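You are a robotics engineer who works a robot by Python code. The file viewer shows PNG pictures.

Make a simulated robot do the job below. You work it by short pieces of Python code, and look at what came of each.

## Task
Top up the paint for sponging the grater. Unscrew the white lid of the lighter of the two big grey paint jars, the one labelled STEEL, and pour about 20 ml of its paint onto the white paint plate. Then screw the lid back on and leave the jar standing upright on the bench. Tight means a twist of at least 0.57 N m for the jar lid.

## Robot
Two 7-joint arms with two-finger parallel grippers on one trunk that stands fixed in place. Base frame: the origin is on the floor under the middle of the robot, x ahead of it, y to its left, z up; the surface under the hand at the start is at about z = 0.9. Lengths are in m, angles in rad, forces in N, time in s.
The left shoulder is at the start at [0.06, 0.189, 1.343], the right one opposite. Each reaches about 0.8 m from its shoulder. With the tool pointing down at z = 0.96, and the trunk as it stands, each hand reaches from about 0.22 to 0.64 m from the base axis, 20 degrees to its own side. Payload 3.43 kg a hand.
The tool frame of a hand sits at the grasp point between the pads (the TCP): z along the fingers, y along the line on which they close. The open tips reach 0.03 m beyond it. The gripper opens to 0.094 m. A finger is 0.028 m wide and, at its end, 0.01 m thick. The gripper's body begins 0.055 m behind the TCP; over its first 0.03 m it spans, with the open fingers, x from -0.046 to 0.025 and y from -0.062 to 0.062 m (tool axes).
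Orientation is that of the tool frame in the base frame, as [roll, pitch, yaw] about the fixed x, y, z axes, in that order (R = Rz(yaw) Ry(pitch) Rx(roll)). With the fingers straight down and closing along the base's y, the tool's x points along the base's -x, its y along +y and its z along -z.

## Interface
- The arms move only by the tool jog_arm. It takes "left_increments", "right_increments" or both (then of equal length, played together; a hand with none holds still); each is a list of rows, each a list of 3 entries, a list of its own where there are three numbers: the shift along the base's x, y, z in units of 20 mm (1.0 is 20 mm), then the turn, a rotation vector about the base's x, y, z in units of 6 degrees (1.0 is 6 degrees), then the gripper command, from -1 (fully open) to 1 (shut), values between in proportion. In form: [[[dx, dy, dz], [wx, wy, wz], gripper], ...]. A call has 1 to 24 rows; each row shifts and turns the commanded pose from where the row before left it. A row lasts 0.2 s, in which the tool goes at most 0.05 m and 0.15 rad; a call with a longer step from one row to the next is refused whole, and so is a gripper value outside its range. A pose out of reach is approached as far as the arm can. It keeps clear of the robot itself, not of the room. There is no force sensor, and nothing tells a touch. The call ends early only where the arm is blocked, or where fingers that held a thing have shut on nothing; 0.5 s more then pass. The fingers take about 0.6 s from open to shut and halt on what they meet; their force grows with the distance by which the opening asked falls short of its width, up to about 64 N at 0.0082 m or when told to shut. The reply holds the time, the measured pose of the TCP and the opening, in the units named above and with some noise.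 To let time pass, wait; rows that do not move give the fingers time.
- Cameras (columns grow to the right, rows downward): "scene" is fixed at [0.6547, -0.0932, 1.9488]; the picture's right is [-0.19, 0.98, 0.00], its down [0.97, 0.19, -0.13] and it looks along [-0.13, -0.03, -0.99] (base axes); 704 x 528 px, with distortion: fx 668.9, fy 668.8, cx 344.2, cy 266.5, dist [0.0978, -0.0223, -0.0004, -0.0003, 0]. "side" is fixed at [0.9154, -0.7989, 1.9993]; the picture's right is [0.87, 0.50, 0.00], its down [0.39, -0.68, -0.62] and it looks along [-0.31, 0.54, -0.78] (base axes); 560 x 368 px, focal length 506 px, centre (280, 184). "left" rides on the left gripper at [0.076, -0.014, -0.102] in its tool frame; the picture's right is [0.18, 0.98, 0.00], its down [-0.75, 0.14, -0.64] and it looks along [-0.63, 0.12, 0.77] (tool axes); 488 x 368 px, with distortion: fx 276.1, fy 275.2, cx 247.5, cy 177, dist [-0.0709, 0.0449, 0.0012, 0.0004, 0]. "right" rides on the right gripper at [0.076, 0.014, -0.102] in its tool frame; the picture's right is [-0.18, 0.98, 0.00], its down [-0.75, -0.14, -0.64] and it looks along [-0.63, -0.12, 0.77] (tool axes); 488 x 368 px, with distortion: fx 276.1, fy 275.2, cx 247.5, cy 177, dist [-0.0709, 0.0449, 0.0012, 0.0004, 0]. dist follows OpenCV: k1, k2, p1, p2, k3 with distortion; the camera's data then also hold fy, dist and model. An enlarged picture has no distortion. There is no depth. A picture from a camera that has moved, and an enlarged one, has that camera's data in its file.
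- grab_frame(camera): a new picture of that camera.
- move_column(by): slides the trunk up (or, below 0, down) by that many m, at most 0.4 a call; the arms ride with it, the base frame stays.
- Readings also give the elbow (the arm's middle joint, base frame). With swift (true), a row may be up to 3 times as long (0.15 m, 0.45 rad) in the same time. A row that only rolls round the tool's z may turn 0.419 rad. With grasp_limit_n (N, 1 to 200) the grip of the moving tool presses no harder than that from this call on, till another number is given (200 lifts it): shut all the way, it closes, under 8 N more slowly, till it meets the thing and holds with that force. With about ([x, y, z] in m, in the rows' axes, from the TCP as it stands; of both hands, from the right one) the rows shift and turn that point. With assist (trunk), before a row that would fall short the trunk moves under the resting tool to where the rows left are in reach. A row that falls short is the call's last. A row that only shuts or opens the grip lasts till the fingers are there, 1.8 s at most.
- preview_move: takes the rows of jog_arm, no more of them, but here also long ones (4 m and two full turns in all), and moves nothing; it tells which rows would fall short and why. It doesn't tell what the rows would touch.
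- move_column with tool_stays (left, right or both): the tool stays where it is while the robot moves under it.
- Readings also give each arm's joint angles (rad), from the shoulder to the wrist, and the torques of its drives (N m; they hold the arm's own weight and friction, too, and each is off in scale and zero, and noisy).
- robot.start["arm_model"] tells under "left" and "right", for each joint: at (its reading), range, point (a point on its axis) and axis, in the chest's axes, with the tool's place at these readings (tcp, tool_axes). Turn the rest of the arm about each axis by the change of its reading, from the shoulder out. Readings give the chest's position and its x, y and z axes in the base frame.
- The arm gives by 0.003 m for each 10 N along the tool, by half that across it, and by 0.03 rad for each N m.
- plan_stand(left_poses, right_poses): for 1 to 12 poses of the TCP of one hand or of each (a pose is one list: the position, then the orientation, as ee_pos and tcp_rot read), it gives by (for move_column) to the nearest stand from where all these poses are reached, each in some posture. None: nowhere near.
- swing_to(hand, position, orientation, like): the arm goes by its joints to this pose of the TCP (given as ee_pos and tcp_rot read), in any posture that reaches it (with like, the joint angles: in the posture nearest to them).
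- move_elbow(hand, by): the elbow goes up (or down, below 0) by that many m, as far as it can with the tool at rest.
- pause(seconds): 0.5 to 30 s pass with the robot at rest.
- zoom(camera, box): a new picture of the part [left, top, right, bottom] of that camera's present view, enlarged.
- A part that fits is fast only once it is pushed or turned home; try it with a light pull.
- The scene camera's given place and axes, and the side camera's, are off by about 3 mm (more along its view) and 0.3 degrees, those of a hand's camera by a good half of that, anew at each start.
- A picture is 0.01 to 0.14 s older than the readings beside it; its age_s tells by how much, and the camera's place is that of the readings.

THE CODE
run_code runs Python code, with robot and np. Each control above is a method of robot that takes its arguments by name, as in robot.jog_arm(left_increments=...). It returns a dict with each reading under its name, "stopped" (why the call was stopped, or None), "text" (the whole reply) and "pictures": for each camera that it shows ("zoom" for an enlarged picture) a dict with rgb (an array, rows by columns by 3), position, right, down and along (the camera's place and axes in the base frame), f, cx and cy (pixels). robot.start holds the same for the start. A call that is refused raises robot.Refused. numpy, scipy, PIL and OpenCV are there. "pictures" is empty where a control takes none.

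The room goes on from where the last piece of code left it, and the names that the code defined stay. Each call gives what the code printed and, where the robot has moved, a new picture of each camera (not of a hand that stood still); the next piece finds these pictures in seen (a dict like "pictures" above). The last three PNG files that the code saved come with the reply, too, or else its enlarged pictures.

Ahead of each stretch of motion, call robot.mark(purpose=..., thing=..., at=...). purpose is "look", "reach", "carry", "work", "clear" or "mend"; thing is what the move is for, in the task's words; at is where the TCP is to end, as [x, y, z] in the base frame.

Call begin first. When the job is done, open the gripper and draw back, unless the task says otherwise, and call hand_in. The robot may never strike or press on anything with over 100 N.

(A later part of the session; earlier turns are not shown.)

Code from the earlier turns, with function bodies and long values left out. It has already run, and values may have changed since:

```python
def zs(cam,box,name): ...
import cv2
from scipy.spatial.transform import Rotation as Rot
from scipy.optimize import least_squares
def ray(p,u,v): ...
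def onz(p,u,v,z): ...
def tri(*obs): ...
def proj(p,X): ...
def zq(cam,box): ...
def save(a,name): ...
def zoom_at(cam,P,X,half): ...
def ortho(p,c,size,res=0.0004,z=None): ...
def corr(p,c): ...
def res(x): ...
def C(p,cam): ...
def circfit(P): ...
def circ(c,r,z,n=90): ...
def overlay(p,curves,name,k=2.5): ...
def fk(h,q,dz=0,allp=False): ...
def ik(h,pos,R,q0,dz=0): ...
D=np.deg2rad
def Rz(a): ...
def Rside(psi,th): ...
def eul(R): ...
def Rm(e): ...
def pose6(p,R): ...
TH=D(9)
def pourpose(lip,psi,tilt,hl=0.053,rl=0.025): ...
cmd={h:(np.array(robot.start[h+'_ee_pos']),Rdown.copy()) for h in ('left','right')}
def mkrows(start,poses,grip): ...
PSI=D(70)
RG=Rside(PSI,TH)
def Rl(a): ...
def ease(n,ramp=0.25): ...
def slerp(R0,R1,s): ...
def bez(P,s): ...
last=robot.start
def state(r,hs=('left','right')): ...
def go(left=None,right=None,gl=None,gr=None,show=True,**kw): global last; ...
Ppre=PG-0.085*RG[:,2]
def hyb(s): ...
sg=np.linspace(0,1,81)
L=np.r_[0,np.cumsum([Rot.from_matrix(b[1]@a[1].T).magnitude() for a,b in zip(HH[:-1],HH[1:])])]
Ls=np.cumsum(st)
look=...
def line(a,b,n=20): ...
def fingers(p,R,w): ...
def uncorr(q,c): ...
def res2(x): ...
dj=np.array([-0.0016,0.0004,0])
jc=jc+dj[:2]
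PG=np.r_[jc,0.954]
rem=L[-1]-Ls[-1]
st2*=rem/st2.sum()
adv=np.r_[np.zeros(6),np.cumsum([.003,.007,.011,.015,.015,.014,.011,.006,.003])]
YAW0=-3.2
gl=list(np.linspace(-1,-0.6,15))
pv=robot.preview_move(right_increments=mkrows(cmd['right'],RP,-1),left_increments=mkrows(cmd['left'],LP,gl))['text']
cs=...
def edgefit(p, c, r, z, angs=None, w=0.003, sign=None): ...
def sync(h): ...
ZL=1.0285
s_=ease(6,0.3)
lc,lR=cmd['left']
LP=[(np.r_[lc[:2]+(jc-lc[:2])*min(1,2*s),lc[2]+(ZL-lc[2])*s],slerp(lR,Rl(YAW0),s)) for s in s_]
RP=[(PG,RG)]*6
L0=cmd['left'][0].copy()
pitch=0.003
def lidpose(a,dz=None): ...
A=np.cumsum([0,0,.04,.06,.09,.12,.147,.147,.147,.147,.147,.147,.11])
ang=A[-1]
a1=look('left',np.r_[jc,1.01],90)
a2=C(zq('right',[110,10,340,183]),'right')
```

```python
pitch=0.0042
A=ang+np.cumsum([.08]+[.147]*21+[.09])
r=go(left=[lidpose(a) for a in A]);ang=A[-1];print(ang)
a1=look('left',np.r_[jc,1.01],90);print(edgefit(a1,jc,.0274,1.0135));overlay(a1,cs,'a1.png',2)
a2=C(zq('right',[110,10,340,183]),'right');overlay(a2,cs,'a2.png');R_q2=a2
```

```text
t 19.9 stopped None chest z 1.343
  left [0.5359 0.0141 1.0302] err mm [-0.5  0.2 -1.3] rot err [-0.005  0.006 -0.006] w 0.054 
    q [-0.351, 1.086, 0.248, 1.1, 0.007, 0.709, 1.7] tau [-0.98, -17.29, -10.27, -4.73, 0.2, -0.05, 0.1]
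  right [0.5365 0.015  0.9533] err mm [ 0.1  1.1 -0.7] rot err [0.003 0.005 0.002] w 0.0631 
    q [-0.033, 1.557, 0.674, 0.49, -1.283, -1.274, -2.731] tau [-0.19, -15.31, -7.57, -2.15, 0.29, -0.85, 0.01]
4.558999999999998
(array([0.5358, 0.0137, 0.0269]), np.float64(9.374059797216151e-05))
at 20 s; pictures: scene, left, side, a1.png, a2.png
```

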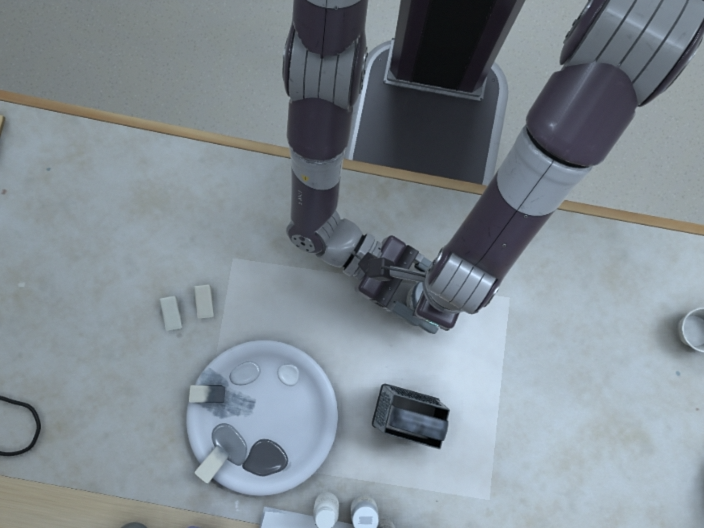

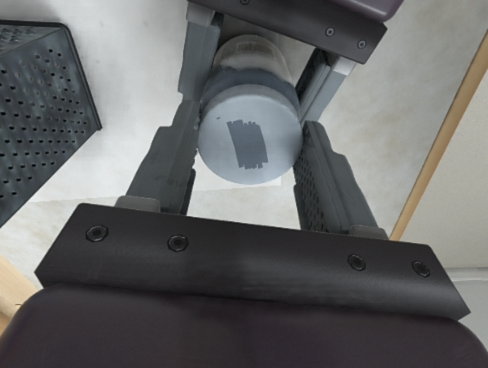

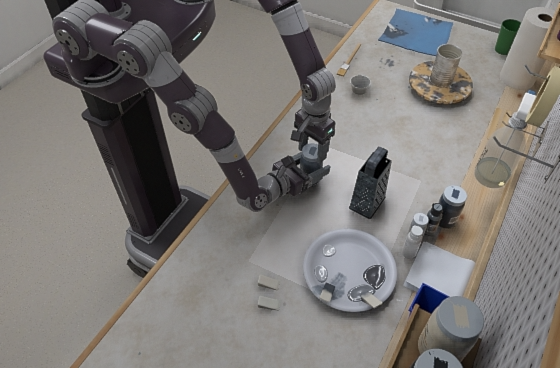

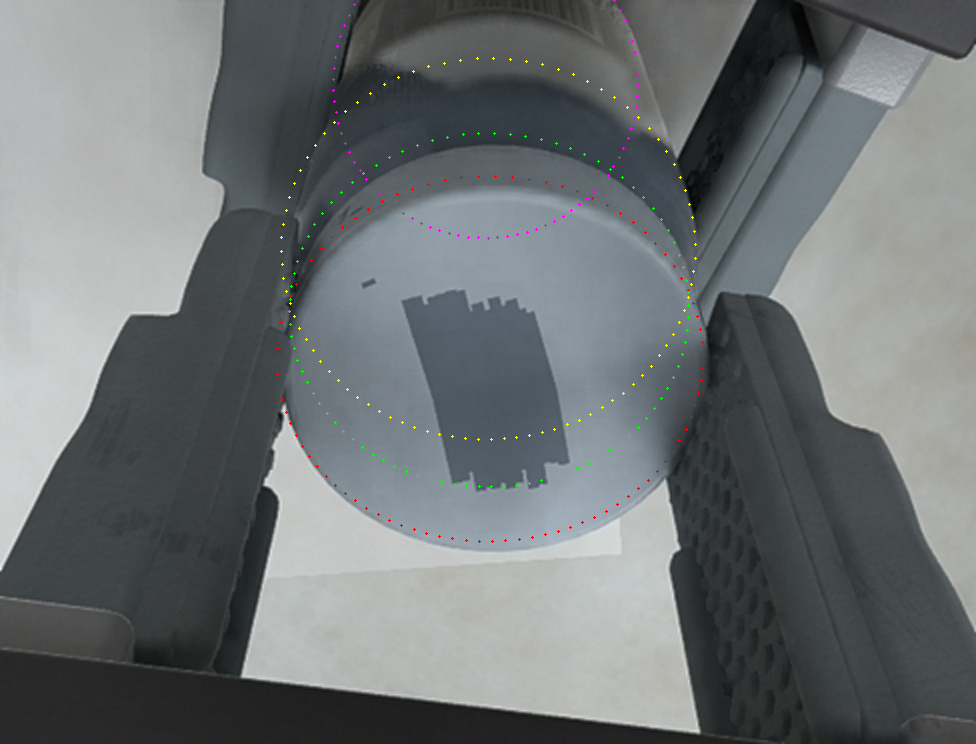

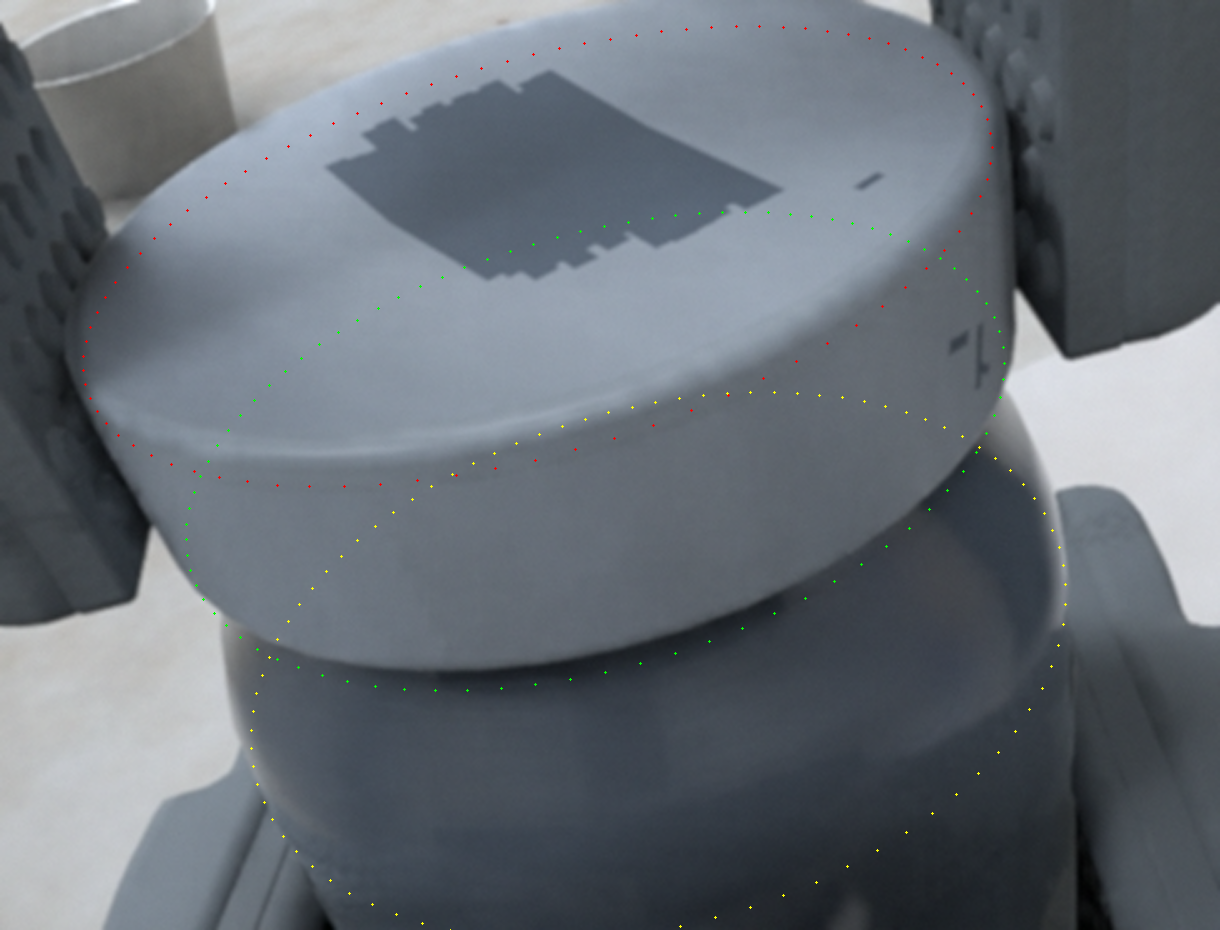

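```python
A=ang+np.cumsum([.08]+[.145]*7+[.07])
dzs=np.linspace(pitch*ang/2/np.pi,0.0055,10)[1:]
r=go(left=[lidpose(a,d) for a,d in zip(A,dzs)]);ang=A[-1];print(ang)
a1=look('left',np.r_[jc,1.01],90);overlay(a1,cs,'a1.png',2)
a2=C(zq('right',[110,10,340,183]),'right');overlay(a2,cs,'a2.png');R_q3=a2
```

```text
t 22.0 stopped None chest z 1.343
  left [0.5375 0.0139 1.0343] err mm [1.1 0.  0.3] rot err [-0.002  0.    -0.004] w 0.054 
    q [-0.353, 1.072, 0.257, 1.101, 0.0, 0.709, 2.871] tau [-0.18, -16.47, -8.98, -3.8, 0.03, -0.14, -0.03]
  right [0.5366 0.0154 0.9533] err mm [ 0.2  1.5 -0.7] rot err [0.001 0.005 0.   ] w 0.0631 
    q [-0.035, 1.553, 0.675, 0.492, -1.281, -1.272, -2.731] tau [-0.18, -16.3, -8.71, -2.84, 0.52, -1.5, 0.0]
5.723999999999998
at 22 s; pictures: scene, left, side, a1.png, a2.png
```

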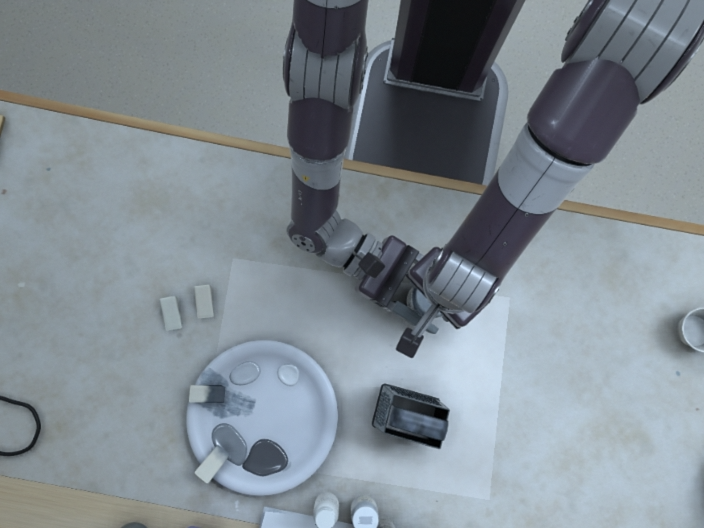

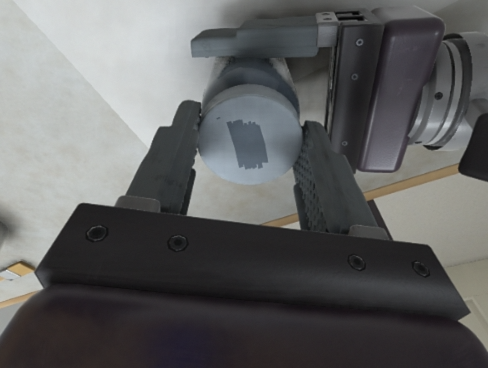

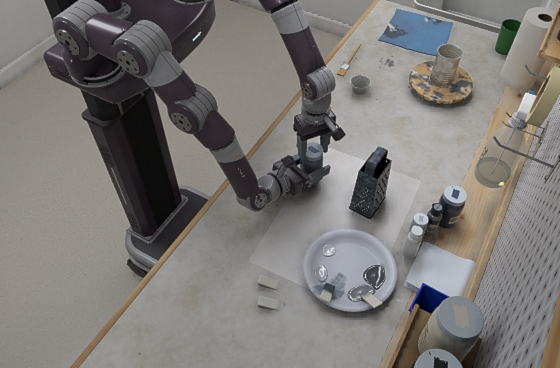

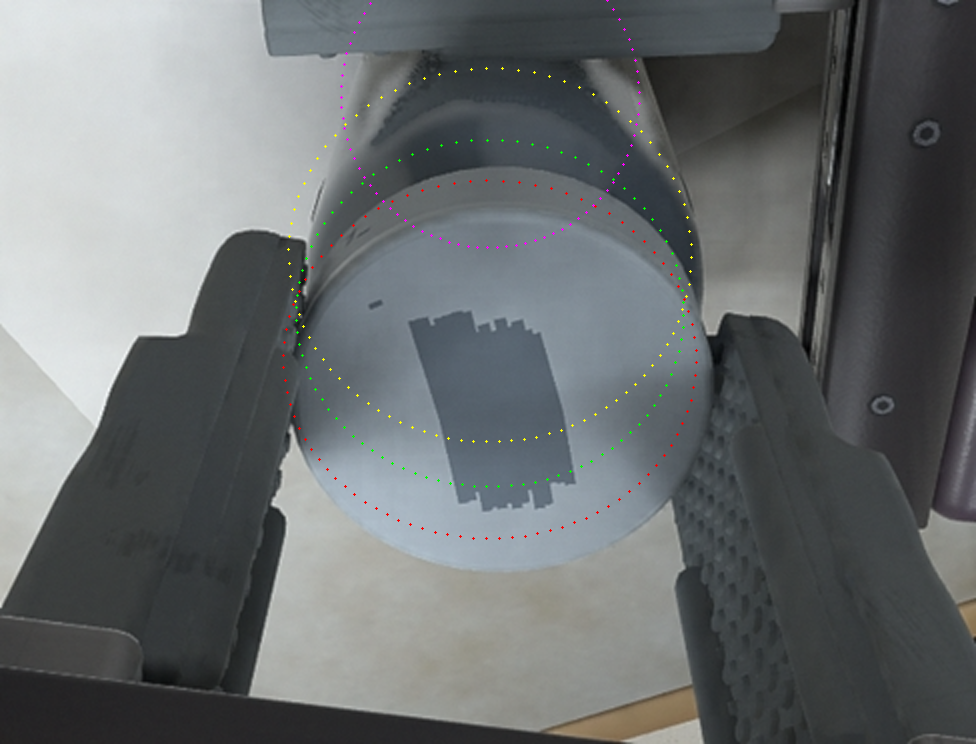

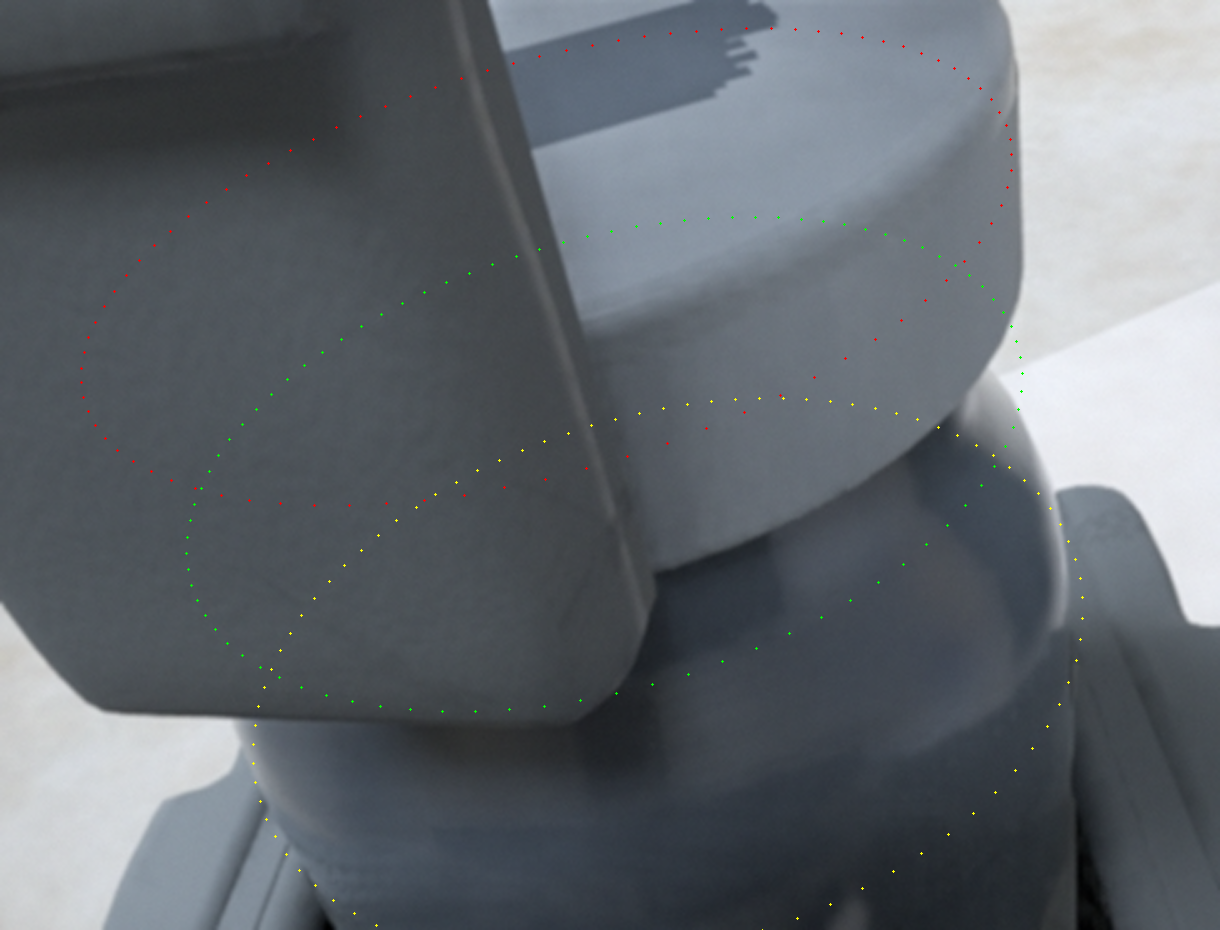

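```python
lc,lR=cmd['left'];PARK=np.array([0.53,0.115,1.07]);Rlid=lR
LP=[(bez([lc,lc+[0,0,0.04],lc+[0,0,0.04],PARK],s),lR) for s in ease(10,0.35)]
print([ (p-lc).round(4) for p,_ in LP[:5]])
robot.mark(purpose='carry',thing='white lid, held aside',at=[float(v) for v in PARK])
r=go(left=LP)
O1=look('side',np.r_[jc,0.97],30,'a1.png',2.5);O2=look('scene',np.r_[jc,0.99],44,'a2.png',2)
O3=C(zq('right',[110,10,340,183]),'right');overlay(O3,[],'a3.png')
```

```text
[array([-0.    ,  0.    ,  0.0026]), array([-0.    ,  0.0001,  0.0096]), array([-0.    ,  0.0008,  0.0192]), array([-0.0003,  0.0043,  0.0287]), array([-0.0008,  0.0126,  0.0345])]
t 24.6 stopped None chest z 1.343
  left [0.53   0.1164 1.0719] err mm [0.  1.4 1.9] rot err [-0.     0.003 -0.006] w 0.054 
    q [-0.154, 0.862, 0.33, 1.302, 0.0, 0.644, 2.67] tau [-0.76, -14.94, -8.84, -3.59, 0.01, -0.05, 0.07]
  right [0.5366 0.0158 0.9532] err mm [ 0.2  1.9 -0.8] rot err [0.002 0.005 0.   ] w 0.0631 
    q [-0.035, 1.555, 0.675, 0.492, -1.279, -1.272, -2.733] tau [-0.02, -16.69, -8.62, -3.14, 0.64, -1.54, 0.0]
at 25 s; pictures: scene, left, side, a1.png, a2.png, a3.png
```

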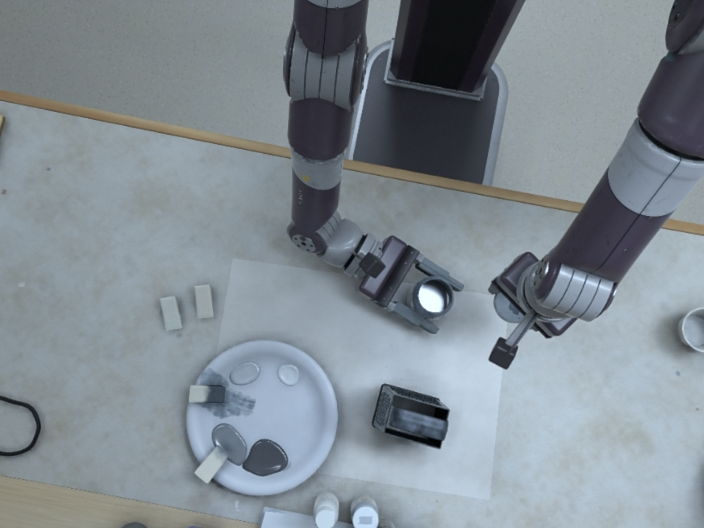

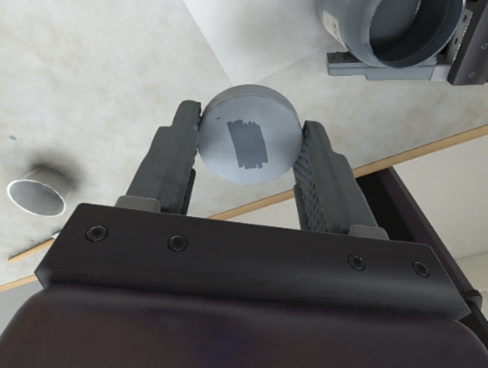

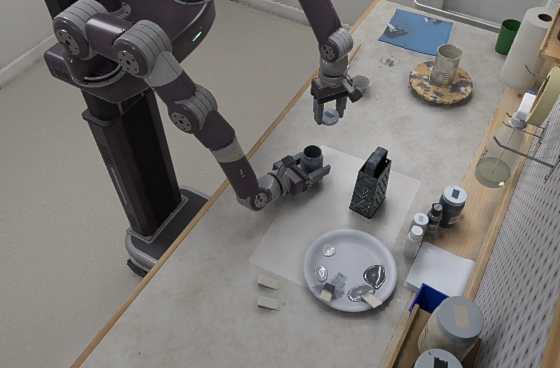

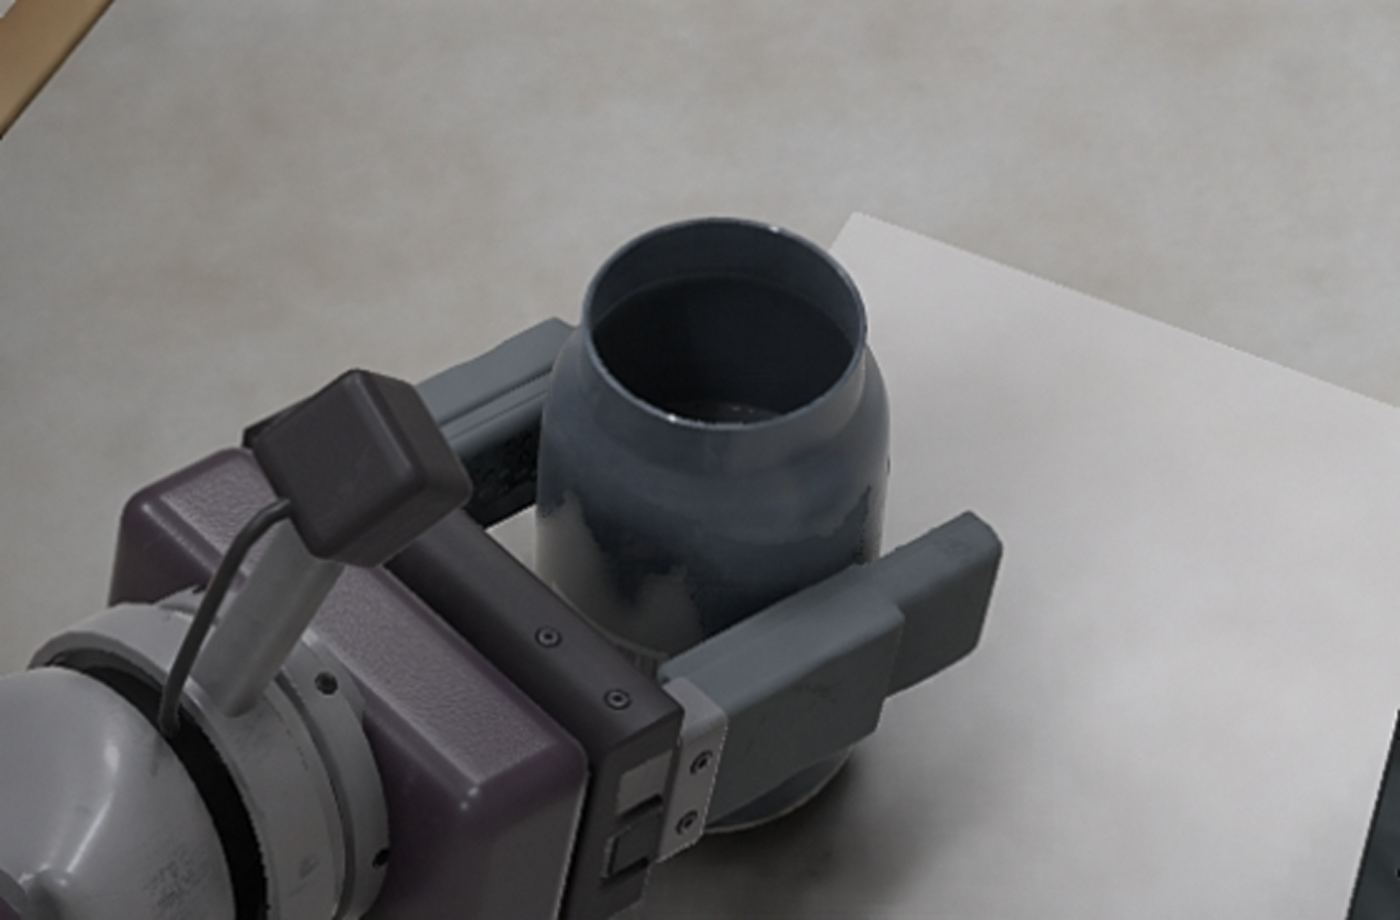

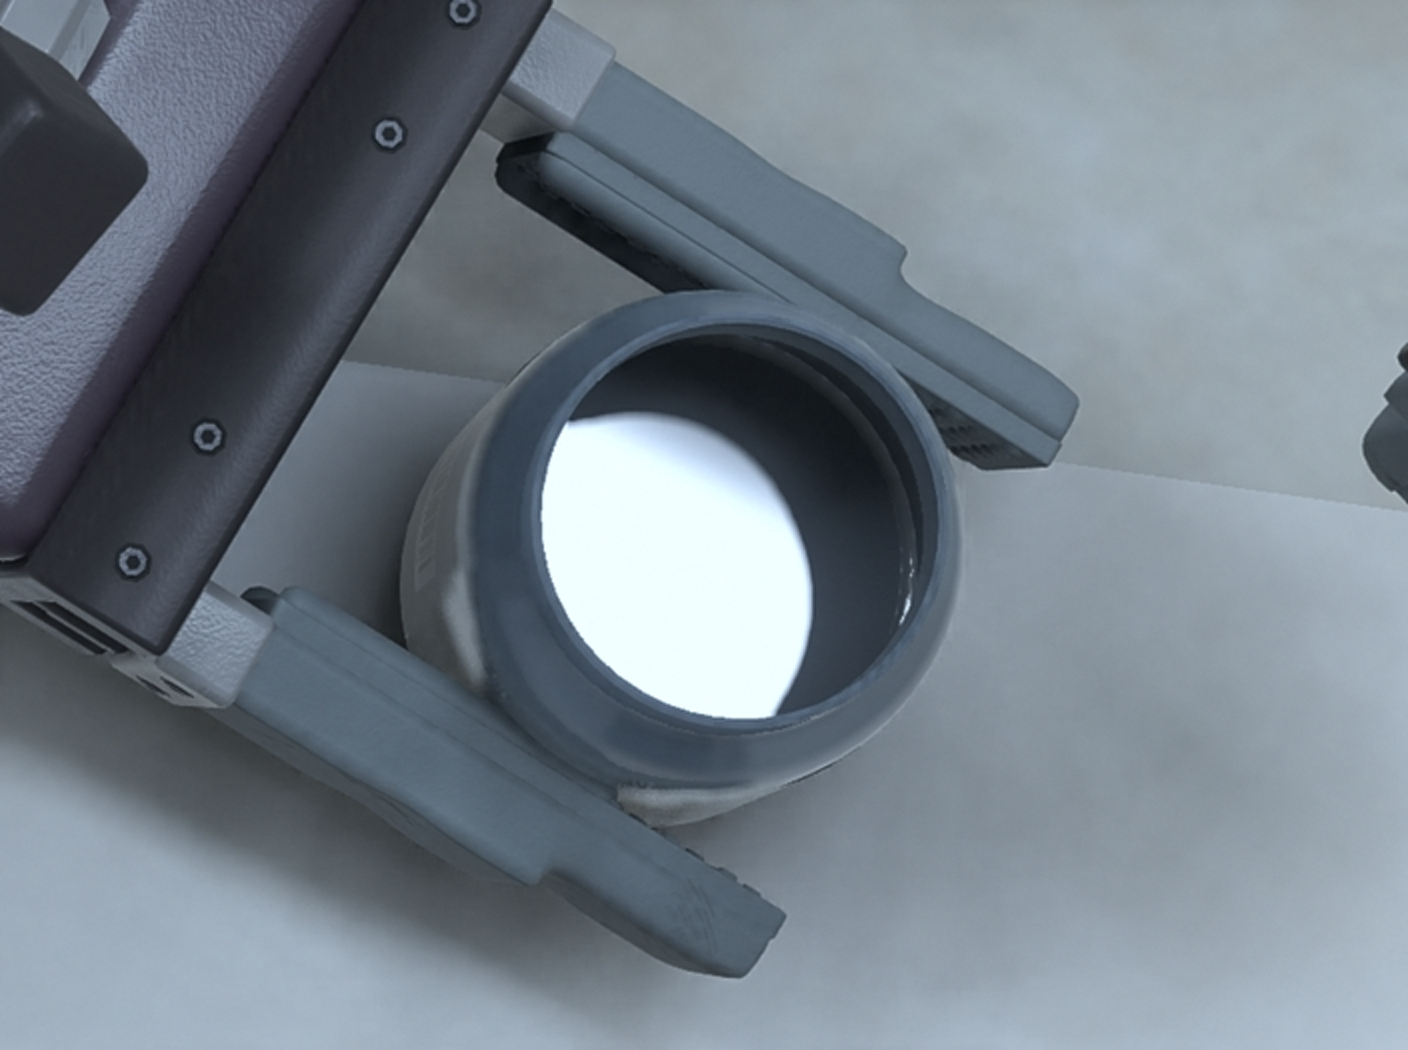

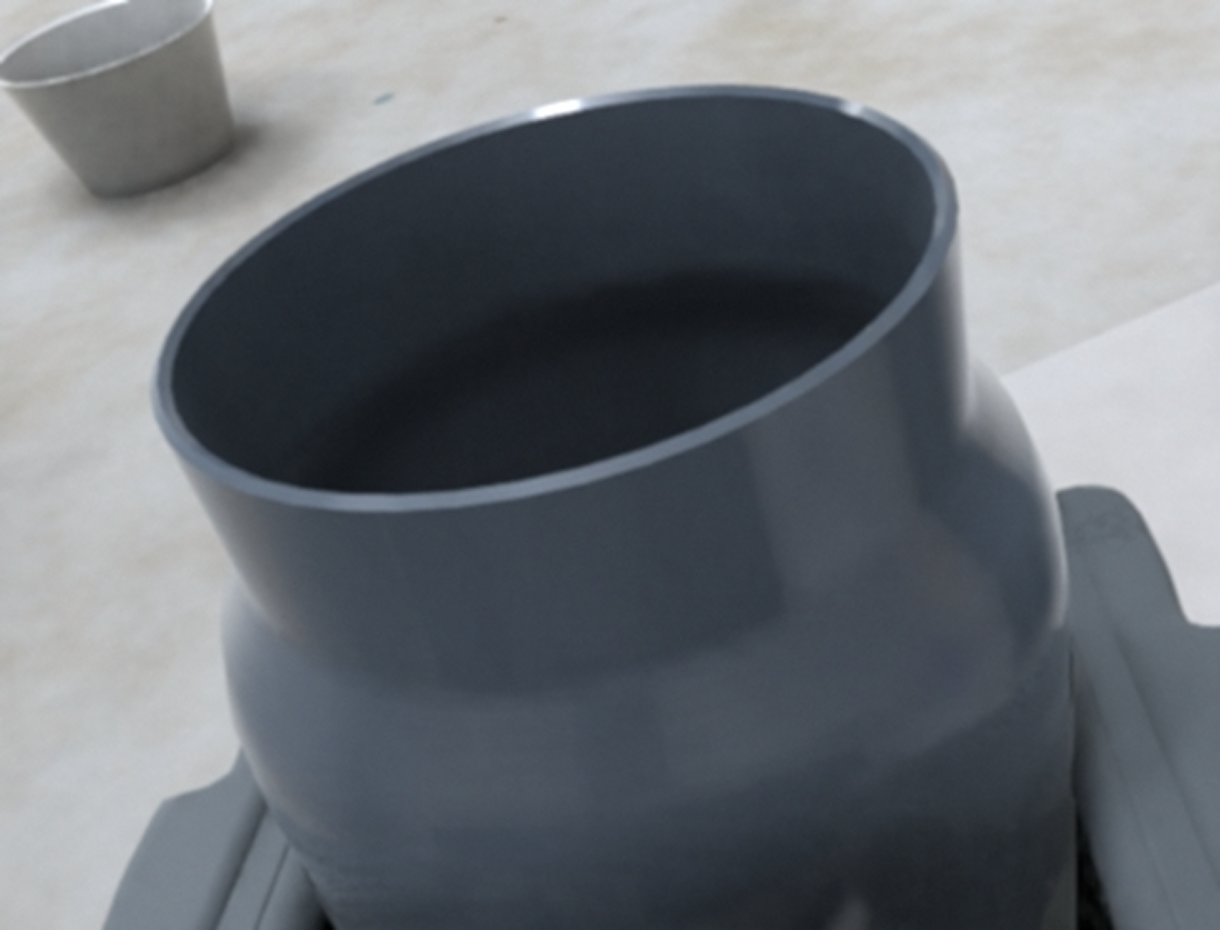

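```python
O4=C(zq('left',[310,0,488,110]),'left')
def bright(p,g=0.55):
    q=dict(p);q['rgb']=(255*(np.asarray(p['rgb'])/255.)**g).astype('uint8');return q
rim_in=[(541,510),(738,720),(927,520),(730,322),(568,421),(776,717)]
refl=[(570,421),(630,412),(700,426),(760,470),(800,535),(812,600),(802,665),(777,715)]
for z in (1.008,1.009,1.010):
    print(z,'scene in',circfit([onz(O2,u/2,v/2,z) for u,v in rim_in]),'side out',circfit([onz(O1,u/2.5,v/2.5,z) for u,v in [(583,322),(722,217),(868,325),(722,431)]]),
     'right out',circfit([onz(O3,u/2.5,v/2.5,z) for u,v in [(153,395),(375,512),(700,443),(958,210),(725,85),(400,155)]]),'right in',circfit([onz(O3,u/2.5,v/2.5,z) for u,v in [(172,390),(375,494),(700,426),(936,210),(725,96),(400,167)]])[1])
for z in (0.90,0.91,0.92,0.93):print(z,circfit([onz(O2,u/2,v/2,z) for u,v in refl]))
prof=[(0.900,.0305),(0.978,.0305),(0.983,.0300),(0.988,.0287),(0.992,.0268),(0.996,.0247),(1.009,.0247)]
overlay(bright(O4),[circ(jc,.0247,1.009),circ(jc,.0296,0.962)],'a1.png')
overlay(bright(O1),[circ(jc,.0247,1.009),circ(jc,.0296,0.962),circ(jc,.0305,0.975)],'a2.png')
overlay(O3,[circ(jc,r_,z_) for z_,r_ in prof[1:]],'a3.png')
```

```text
1.008 scene in (array([0.5374, 0.0141]), np.float64(0.023208613060948423), np.float64(0.0005861718603682002)) side out (array([0.5375, 0.0142]), np.float64(0.024753484543410448), np.float64(0.00013360155223626768)) right out (array([0.5364, 0.0146]), np.float64(0.024524955901882785), np.float64(0.00019956570241225213)) right in 0.022997247842156284
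1.009 scene in (array([0.5375, 0.014 ]), np.float64(0.023183924669782783), np.float64(0.0005855483142664791)) side out (array([0.5379, 0.0134]), np.float64(0.02472849270477603), np.float64(0.00013346666421996597)) right out (array([0.536 , 0.0123]), np.float64(0.023862665299586503), np.float64(0.00019417647806986224)) right in 0.022376212632747267
1.01 scene in (array([0.5376, 0.0139]), np.float64(0.02315923627861664), np.float64(0.0005849247681651432)) side out (array([0.5383, 0.0126]), np.float64(0.024703500866148604), np.float64(0.00013333177621041928)) right out (array([0.5356, 0.01  ]), np.float64(0.02320037469730834), np.float64(0.00018878725374444835)) right in 0.021755177423329348
0.9 (array([0.5369, 0.0142]), np.float64(0.024653049215959188), np.float64(0.0002962039358795493))
0.91 (array([0.538 , 0.0132]), np.float64(0.024417824064390973), np.float64(0.00029337772906175286))
0.92 (array([0.5391, 0.0122]), np.float64(0.024182598912823976), np.float64(0.0002905515222418366))
0.93 (array([0.5402, 0.0111]), np.float64(0.023947373761253058), np.float64(0.000287725315425303))
at 25 s; pictures: a1.png, a2.png, a3.png
```

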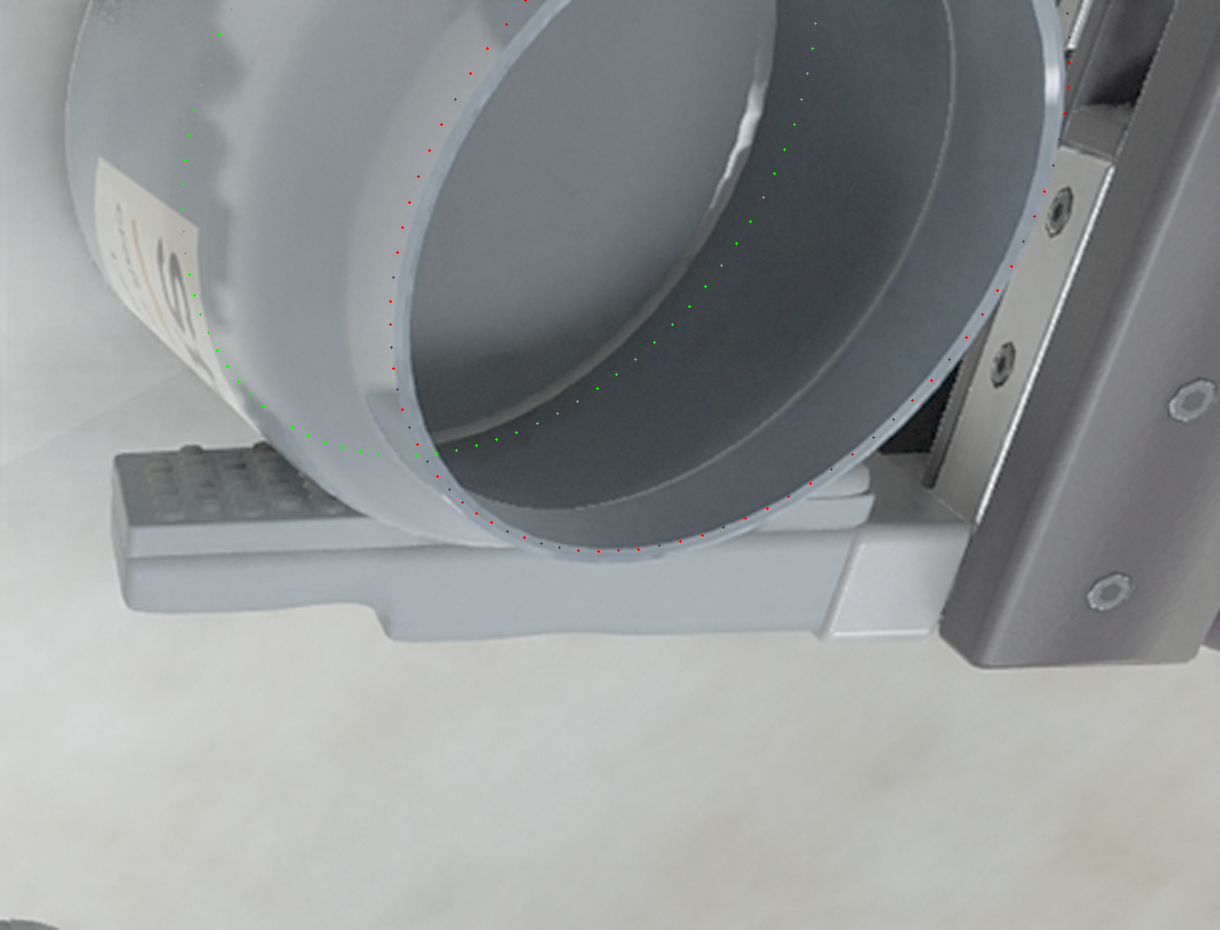

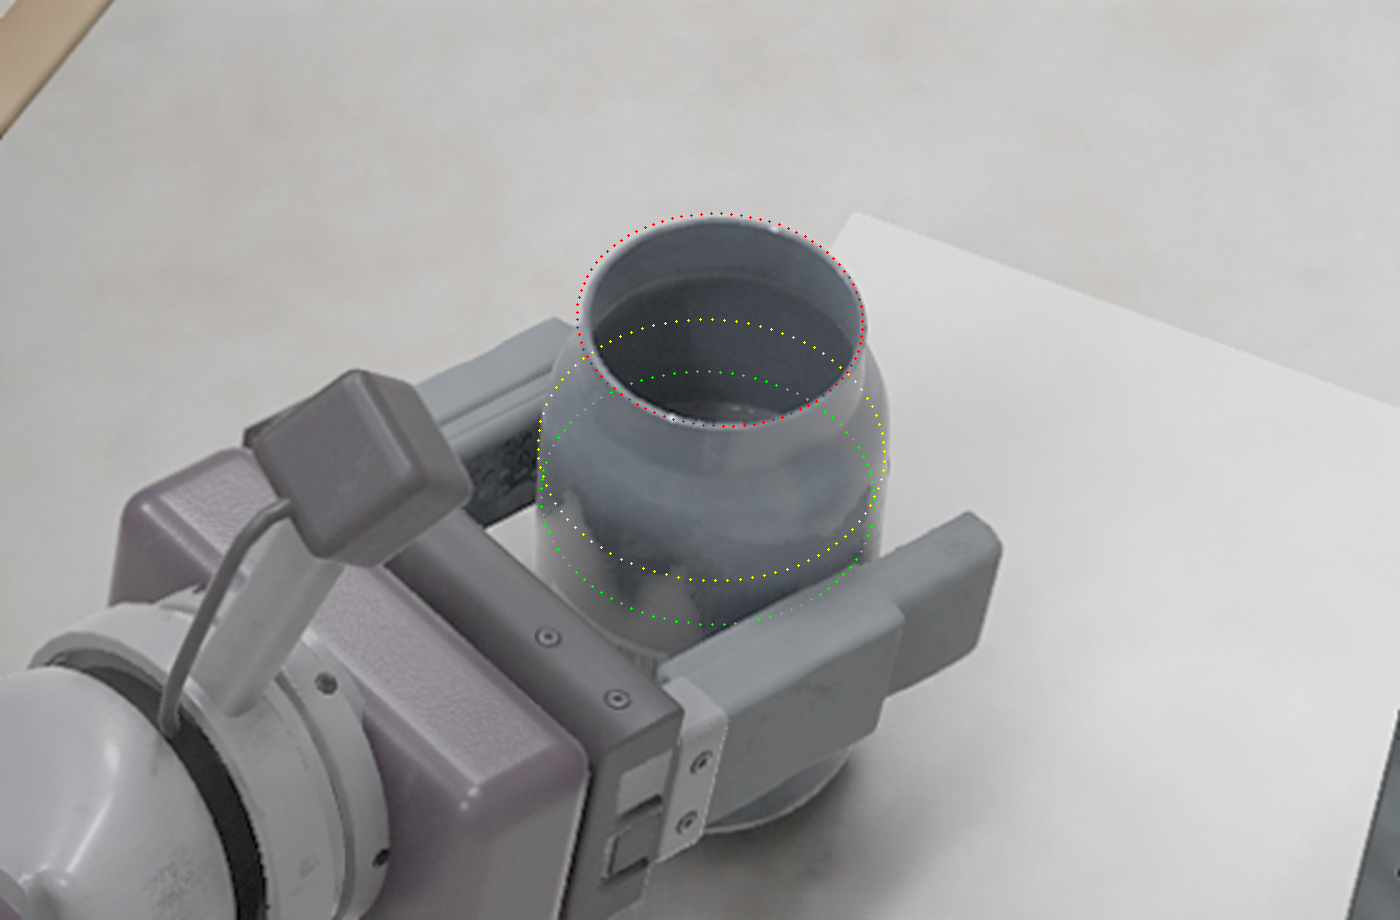

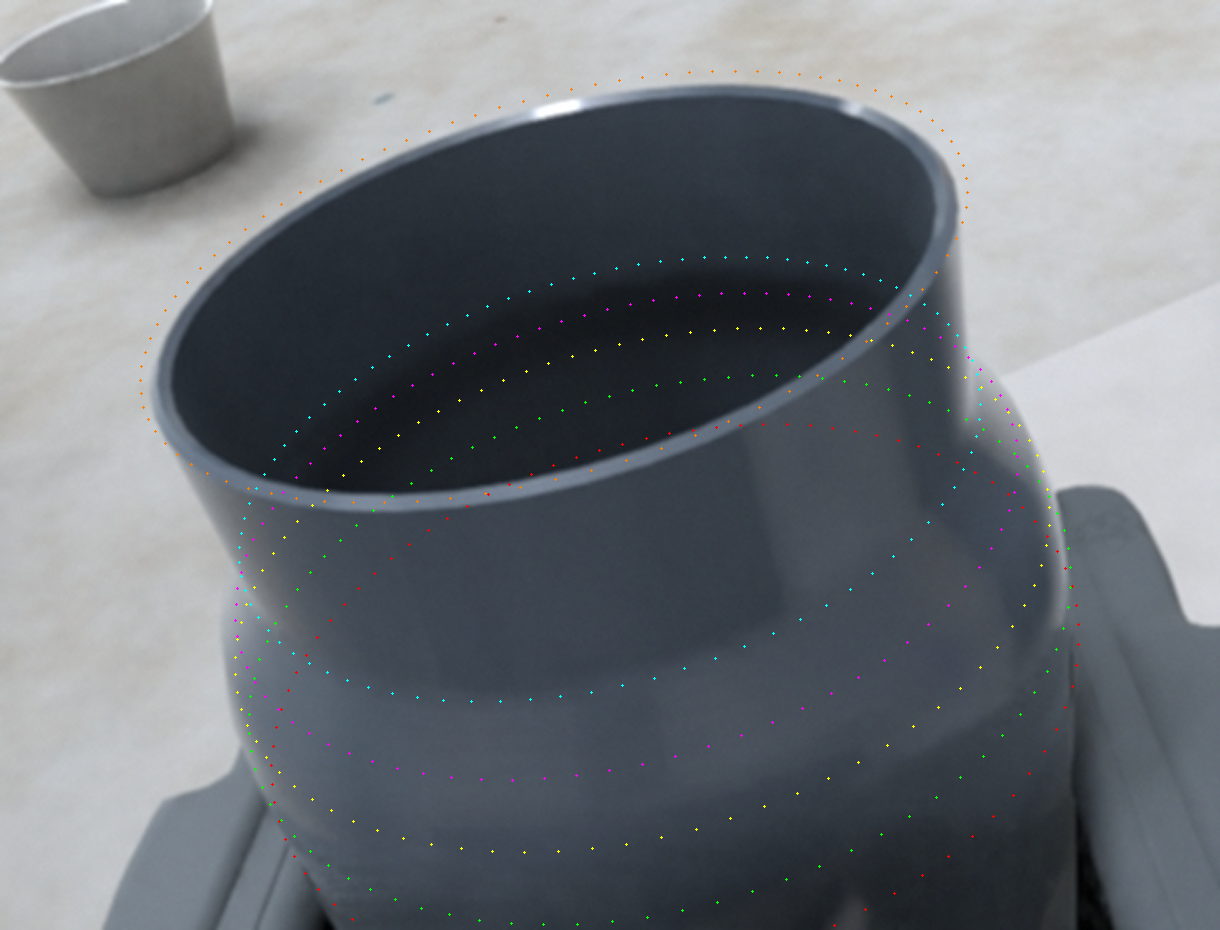

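```python
ZR=1.008;RI=0.0291
def oncyl(p,u,v,c,r):
    o,d=ray(p,u,v);w=o[:2]-c;a=d[:2]@d[:2];b=w@d[:2];t=(-b+np.sqrt(b*b-a*(w@w-r*r)))/a;return o+t*d
cL=circfit([onz(O4,u/2.5,v/2.5,ZR) for u,v in [(393,340),(605,561),(900,425),(1063,85),(460,100)]]);print(cL)
print([oncyl(O4,u/2.5,v/2.5,cL[0],RI)[2].round(4) for u,v in [(776,15),(765,100),(730,200),(660,310),(560,393),(470,437)]])
print([oncyl(O1,u/2.5,v/2.5,np.array([.5375,.0142]),RI)[2].round(4) for u,v in [(715,401),(760,408)]])
inner=np.array([(0.9025,.027),(0.905,RI),(0.978,RI),(0.983,.0287),(0.988,.0277),(0.992,.026),(0.9965,.0232),(ZR,.0232)])
zz=np.linspace(inner[0,0],ZR,1000);rr=np.interp(zz,inner[:,0],inner[:,1]);dzz=zz[1]-zz[0]
def vol(t,head=0):
    # ml under the plane that is head above the lip
    xs=((zz-ZR)*np.cos(t)+.0232*np.sin(t)-head)/np.sin(t);u=np.clip(xs/rr,-1,1)
    return (rr**2*(np.arccos(u)-u*np.sqrt(1-u*u))).sum()*dzz*1e6
def volup(z):return (np.pi*rr[zz<z]**2).sum()*dzz*1e6
print(volup(0.9545),volup(ZR))
for t in range(56,82,2):print(t,[round(vol(D(t),h),1) for h in (0,.001,.002,.004)])
PG2=cmd['right'][0].copy();HL=ZR-0.9533
PSP=D(24);LIP=np.array([0.750,-0.178])
def pp(t,lz): return pourpose(np.r_[LIP,lz],PSP,D(t),HL,0.0247)
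def handpts(p,R):
    b=np.array([[x,y,z] for x in(-.025,.025) for y in(-.05,.05) for z in(-.055,-.1)]+[[-.046,y,z] for y in(-.018,.018) for z in(-.055,-.1)]+[[x,y,z] for x in(-.014,.014) for y in(-.047,.047) for z in(0,.03)]+[[x,y,z] for x in(.065,.103) for y in(0,.035) for z in(-.09,-.13)])
    return b@R.T+p
def jarpts(p,R):
    J=np.vstack([circ(jc,.031,.9,24),circ(jc,.031,.98,24),circ(jc,.025,ZR,24)]);return (J-PG2)@RG@R.T+p
for t,lz in ((55,0.998),(65,0.987),(70,0.981),(80,0.971)):
    p,R=pp(t,lz);H=handpts(p,R);Jp=jarpts(p,R);print(t,p,'hand minz',H[:,2].min().round(3),'maxy',H[:,1].max().round(3),'jar minz',Jp[:,2].min().round(3),'maxy',Jp[Jp[:,1].argmax()])
```

```text
(array([0.535 , 0.0136]), np.float64(0.024821011067738326), np.float64(0.00023312455976473578))
[np.float64(0.9548), np.float64(0.9551), np.float64(0.9556), np.float64(0.9566), np.float64(0.9563), np.float64(0.9571)]
[np.float64(0.9547), np.float64(0.9547)]
138.018235574274 263.10322479362355
56 [np.float64(183.7), np.float64(187.8), np.float64(191.8), np.float64(199.7)]
58 [np.float64(176.5), np.float64(180.8), np.float64(185.1), np.float64(193.5)]
60 [np.float64(168.4), np.float64(173.1), np.float64(177.7), np.float64(186.6)]
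62 [np.float64(159.3), np.float64(164.3), np.float64(169.2), np.float64(178.8)]
64 [np.float64(148.9), np.float64(154.2), np.float64(159.5), np.float64(169.8)]
66 [np.float64(137.5), np.float64(143.1), np.float64(148.6), np.float64(159.6)]
68 [np.float64(125.7), np.float64(131.3), np.float64(136.9), np.float64(148.3)]
70 [np.float64(113.7), np.float64(119.3), np.float64(125.0), np.float64(136.4)]
72 [np.float64(101.8), np.float64(107.3), np.float64(113.0), np.float64(124.4)]
74 [np.float64(90.0), np.float64(95.5), np.float64(101.0), np.float64(112.4)]
76 [np.float64(78.5), np.float64(83.8), np.float64(89.3), np.float64(100.5)]
78 [np.float64(67.3), np.float64(72.5), np.float64(77.9), np.float64(88.8)]
80 [np.float64(56.6), np.float64(61.6), np.float64(66.7), np.float64(77.4)]
55 [ 0.726  -0.1241  0.9869] hand minz 0.937 maxy -0.074 jar minz 0.931 maxy [ 0.7182 -0.0632  0.9767]
65 [ 0.7256 -0.1232  0.9863] hand minz 0.934 maxy -0.079 jar minz 0.935 maxy [ 0.7241 -0.0611  0.9813]
70 [ 0.7257 -0.1233  0.9855] hand minz 0.933 maxy -0.082 jar minz 0.938 maxy [ 0.7241 -0.0611  0.9856]
80 [ 0.7263 -0.1249  0.9858] hand minz 0.934 maxy -0.09 jar minz 0.946 maxy [ 0.7297 -0.0628  0.9888]
at 25 s; pictures: none, as the robot has not moved
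```

```python
def lipz(t):return np.interp(t,[55,65,70,80,90],[1.000,0.989,0.9835,0.973,0.964])
def pt(t):return pp(t,lipz(t))
Pend=pt(58)[0]
def carry(s,tend=58):
    p=bez([PG2,PG2+[0,0,0.07],[0.56,-0.13,1.0],[0.66,-0.135,1.0],Pend],s)
    psi=PSI+(PSP-PSI)*np.clip((s-0.05)/0.85,0,1)
    u=np.clip((s-0.35)/0.65,0,1);t=D(tend)*(u*u*(2-u))
    h=np.array([np.cos(psi),np.sin(psi),0]);return p,Rot.from_rotvec(h*t).as_matrix()@Rside(psi,TH)
RP=[carry(s) for s in ease(24,0.2)]
def dbox(P,lo=np.array([.671,-.035,.9]),hi=np.array([.746,.063,1.085])):return np.linalg.norm(np.maximum(0,np.maximum(lo-P,P-hi)),axis=1).min()
q=np.array(last['right_joint angles']);mind=1
for p,R in RP:
    A_=np.vstack([handpts(p,R),jarpts(p,R)]);q,e=ik('right',p,R,q);mind=min(mind,dbox(A_));print(p,dbox(A_).round(3),A_[:,2].min().round(3),q.round(2),round(e,3))
rows=mkrows(cmd['right'],RP,1);mx=max(np.linalg.norm(r[1]) for r in rows)*D(6);print(mx)
pv=robot.preview_move(right_increments=rows)['text'];print(pv)
pv2=robot.preview_move(right_increments=mkrows(cmd['right'],RP[1::2]+[pt(66),pt(72),pt(82)],1))['text'];print(pv2)
if pv.startswith('every') and pv2.startswith('every') and mx<.15 and mind>0.02:
    robot.mark(purpose='carry',thing='open STEEL jar to the white paint plate',at=[float(v) for v in Pend])
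    r=go(right=RP)
    T1=look('side',np.r_[LIP,0.98],30,'a1.png',2.5);T2=look('scene',np.r_[LIP+[-.01,.02],0.98],60,'a2.png',1.6)
```

```text
[0.5364 0.0139 0.9555] 0.08 0.902 [-0.03  1.56  0.67  0.49 -1.29 -1.27 -2.73] 0.0
[0.5365 0.0135 0.9598] 0.079 0.906 [-0.03  1.54  0.68  0.5  -1.29 -1.27 -2.73] 0.0
[0.5368 0.012  0.9664] 0.079 0.912 [-0.03  1.5   0.7   0.52 -1.29 -1.28 -2.74] 0.0
[0.5376 0.0081 0.9743] 0.078 0.92 [-0.02  1.43  0.76  0.56 -1.25 -1.27 -2.77] 0.0
[0.5395 0.0007 0.9827] 0.076 0.929 [-0.01  1.37  0.81  0.6  -1.21 -1.27 -2.8 ] 0.0
[ 0.5426 -0.0095  0.9896] 0.072 0.936 [ 0.    1.31  0.85  0.64 -1.17 -1.27 -2.83] 0.0
[ 0.5469 -0.0215  0.9947] 0.067 0.941 [ 0.02  1.27  0.88  0.66 -1.13 -1.26 -2.84] 0.0
[ 0.5525 -0.0344  0.9983] 0.062 0.944 [ 0.04  1.25  0.9   0.68 -1.1  -1.26 -2.86] 0.0
[ 0.5594 -0.0479  1.0006] 0.057 0.947 [ 0.06  1.23  0.91  0.68 -1.07 -1.25 -2.86] 0.0
[ 0.5677 -0.0612  1.002 ] 0.056 0.948 [ 0.08  1.23  0.91  0.68 -1.04 -1.24 -2.86] 0.0
[ 0.5772 -0.074   1.0025] 0.06 0.947 [ 0.1   1.24  0.9   0.68 -1.02 -1.23 -2.82] 0.0
[ 0.588  -0.0859  1.0024] 0.066 0.946 [ 0.11  1.26  0.87  0.67 -1.   -1.22 -2.76] 0.0
[ 0.5999 -0.0966  1.0019] 0.063 0.944 [ 0.12  1.29  0.83  0.66 -0.98 -1.2  -2.67] 0.0
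[ 0.6129 -0.1058  1.001 ] 0.059 0.941 [ 0.13  1.32  0.79  0.65 -0.95 -1.18 -2.58] 0.0
[ 0.6267 -0.1134  0.9998] 0.051 0.939 [ 0.13  1.37  0.73  0.63 -0.93 -1.16 -2.46] 0.0
[ 0.6413 -0.1193  0.9985] 0.043 0.936 [ 0.13  1.42  0.67  0.6  -0.9  -1.13 -2.34] 0.0
[ 0.6565 -0.1235  0.9971] 0.036 0.935 [ 0.13  1.48  0.6   0.57 -0.87 -1.1  -2.22] 0.0
[ 0.6719 -0.126   0.9955] 0.035 0.934 [ 0.12  1.55  0.53  0.54 -0.84 -1.07 -2.09] 0.0
[ 0.6874 -0.1269  0.9939] 0.034 0.934 [ 0.1   1.63  0.44  0.49 -0.8  -1.02 -1.97] 0.0
[ 0.7017 -0.1266  0.9922] 0.032 0.934 [ 0.09  1.73  0.33  0.44 -0.78 -0.98 -1.84] 0.0
[ 0.7125 -0.1256  0.9907] 0.03 0.934 [ 0.09  1.86  0.19  0.39 -0.82 -0.94 -1.71] 0.0
[ 0.72   -0.1246  0.9896] 0.028 0.934 [ 0.09  2.01  0.01  0.34 -0.86 -0.89 -1.59] 0.0
[ 0.7244 -0.1239  0.9889] 0.028 0.934 [ 0.08  2.17 -0.21  0.34 -0.9  -0.85 -1.51] 0.012
[ 0.7258 -0.1237  0.9887] 0.027 0.934 [ 0.08  2.17 -0.21  0.34 -0.9  -0.85 -1.5 ] 0.024
0.11862906255545136
every row is in reach
right hand would fall short: row 12, 13, 14, 15 (row 12: the arm is stretched; short by 0.005 m and 0.035 rad; the last pose is in reach with the trunk moved by -0.15 m; with assist the robot looks for a place from which the rows are in reach)
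at 25 s; pictures: scene, side
```

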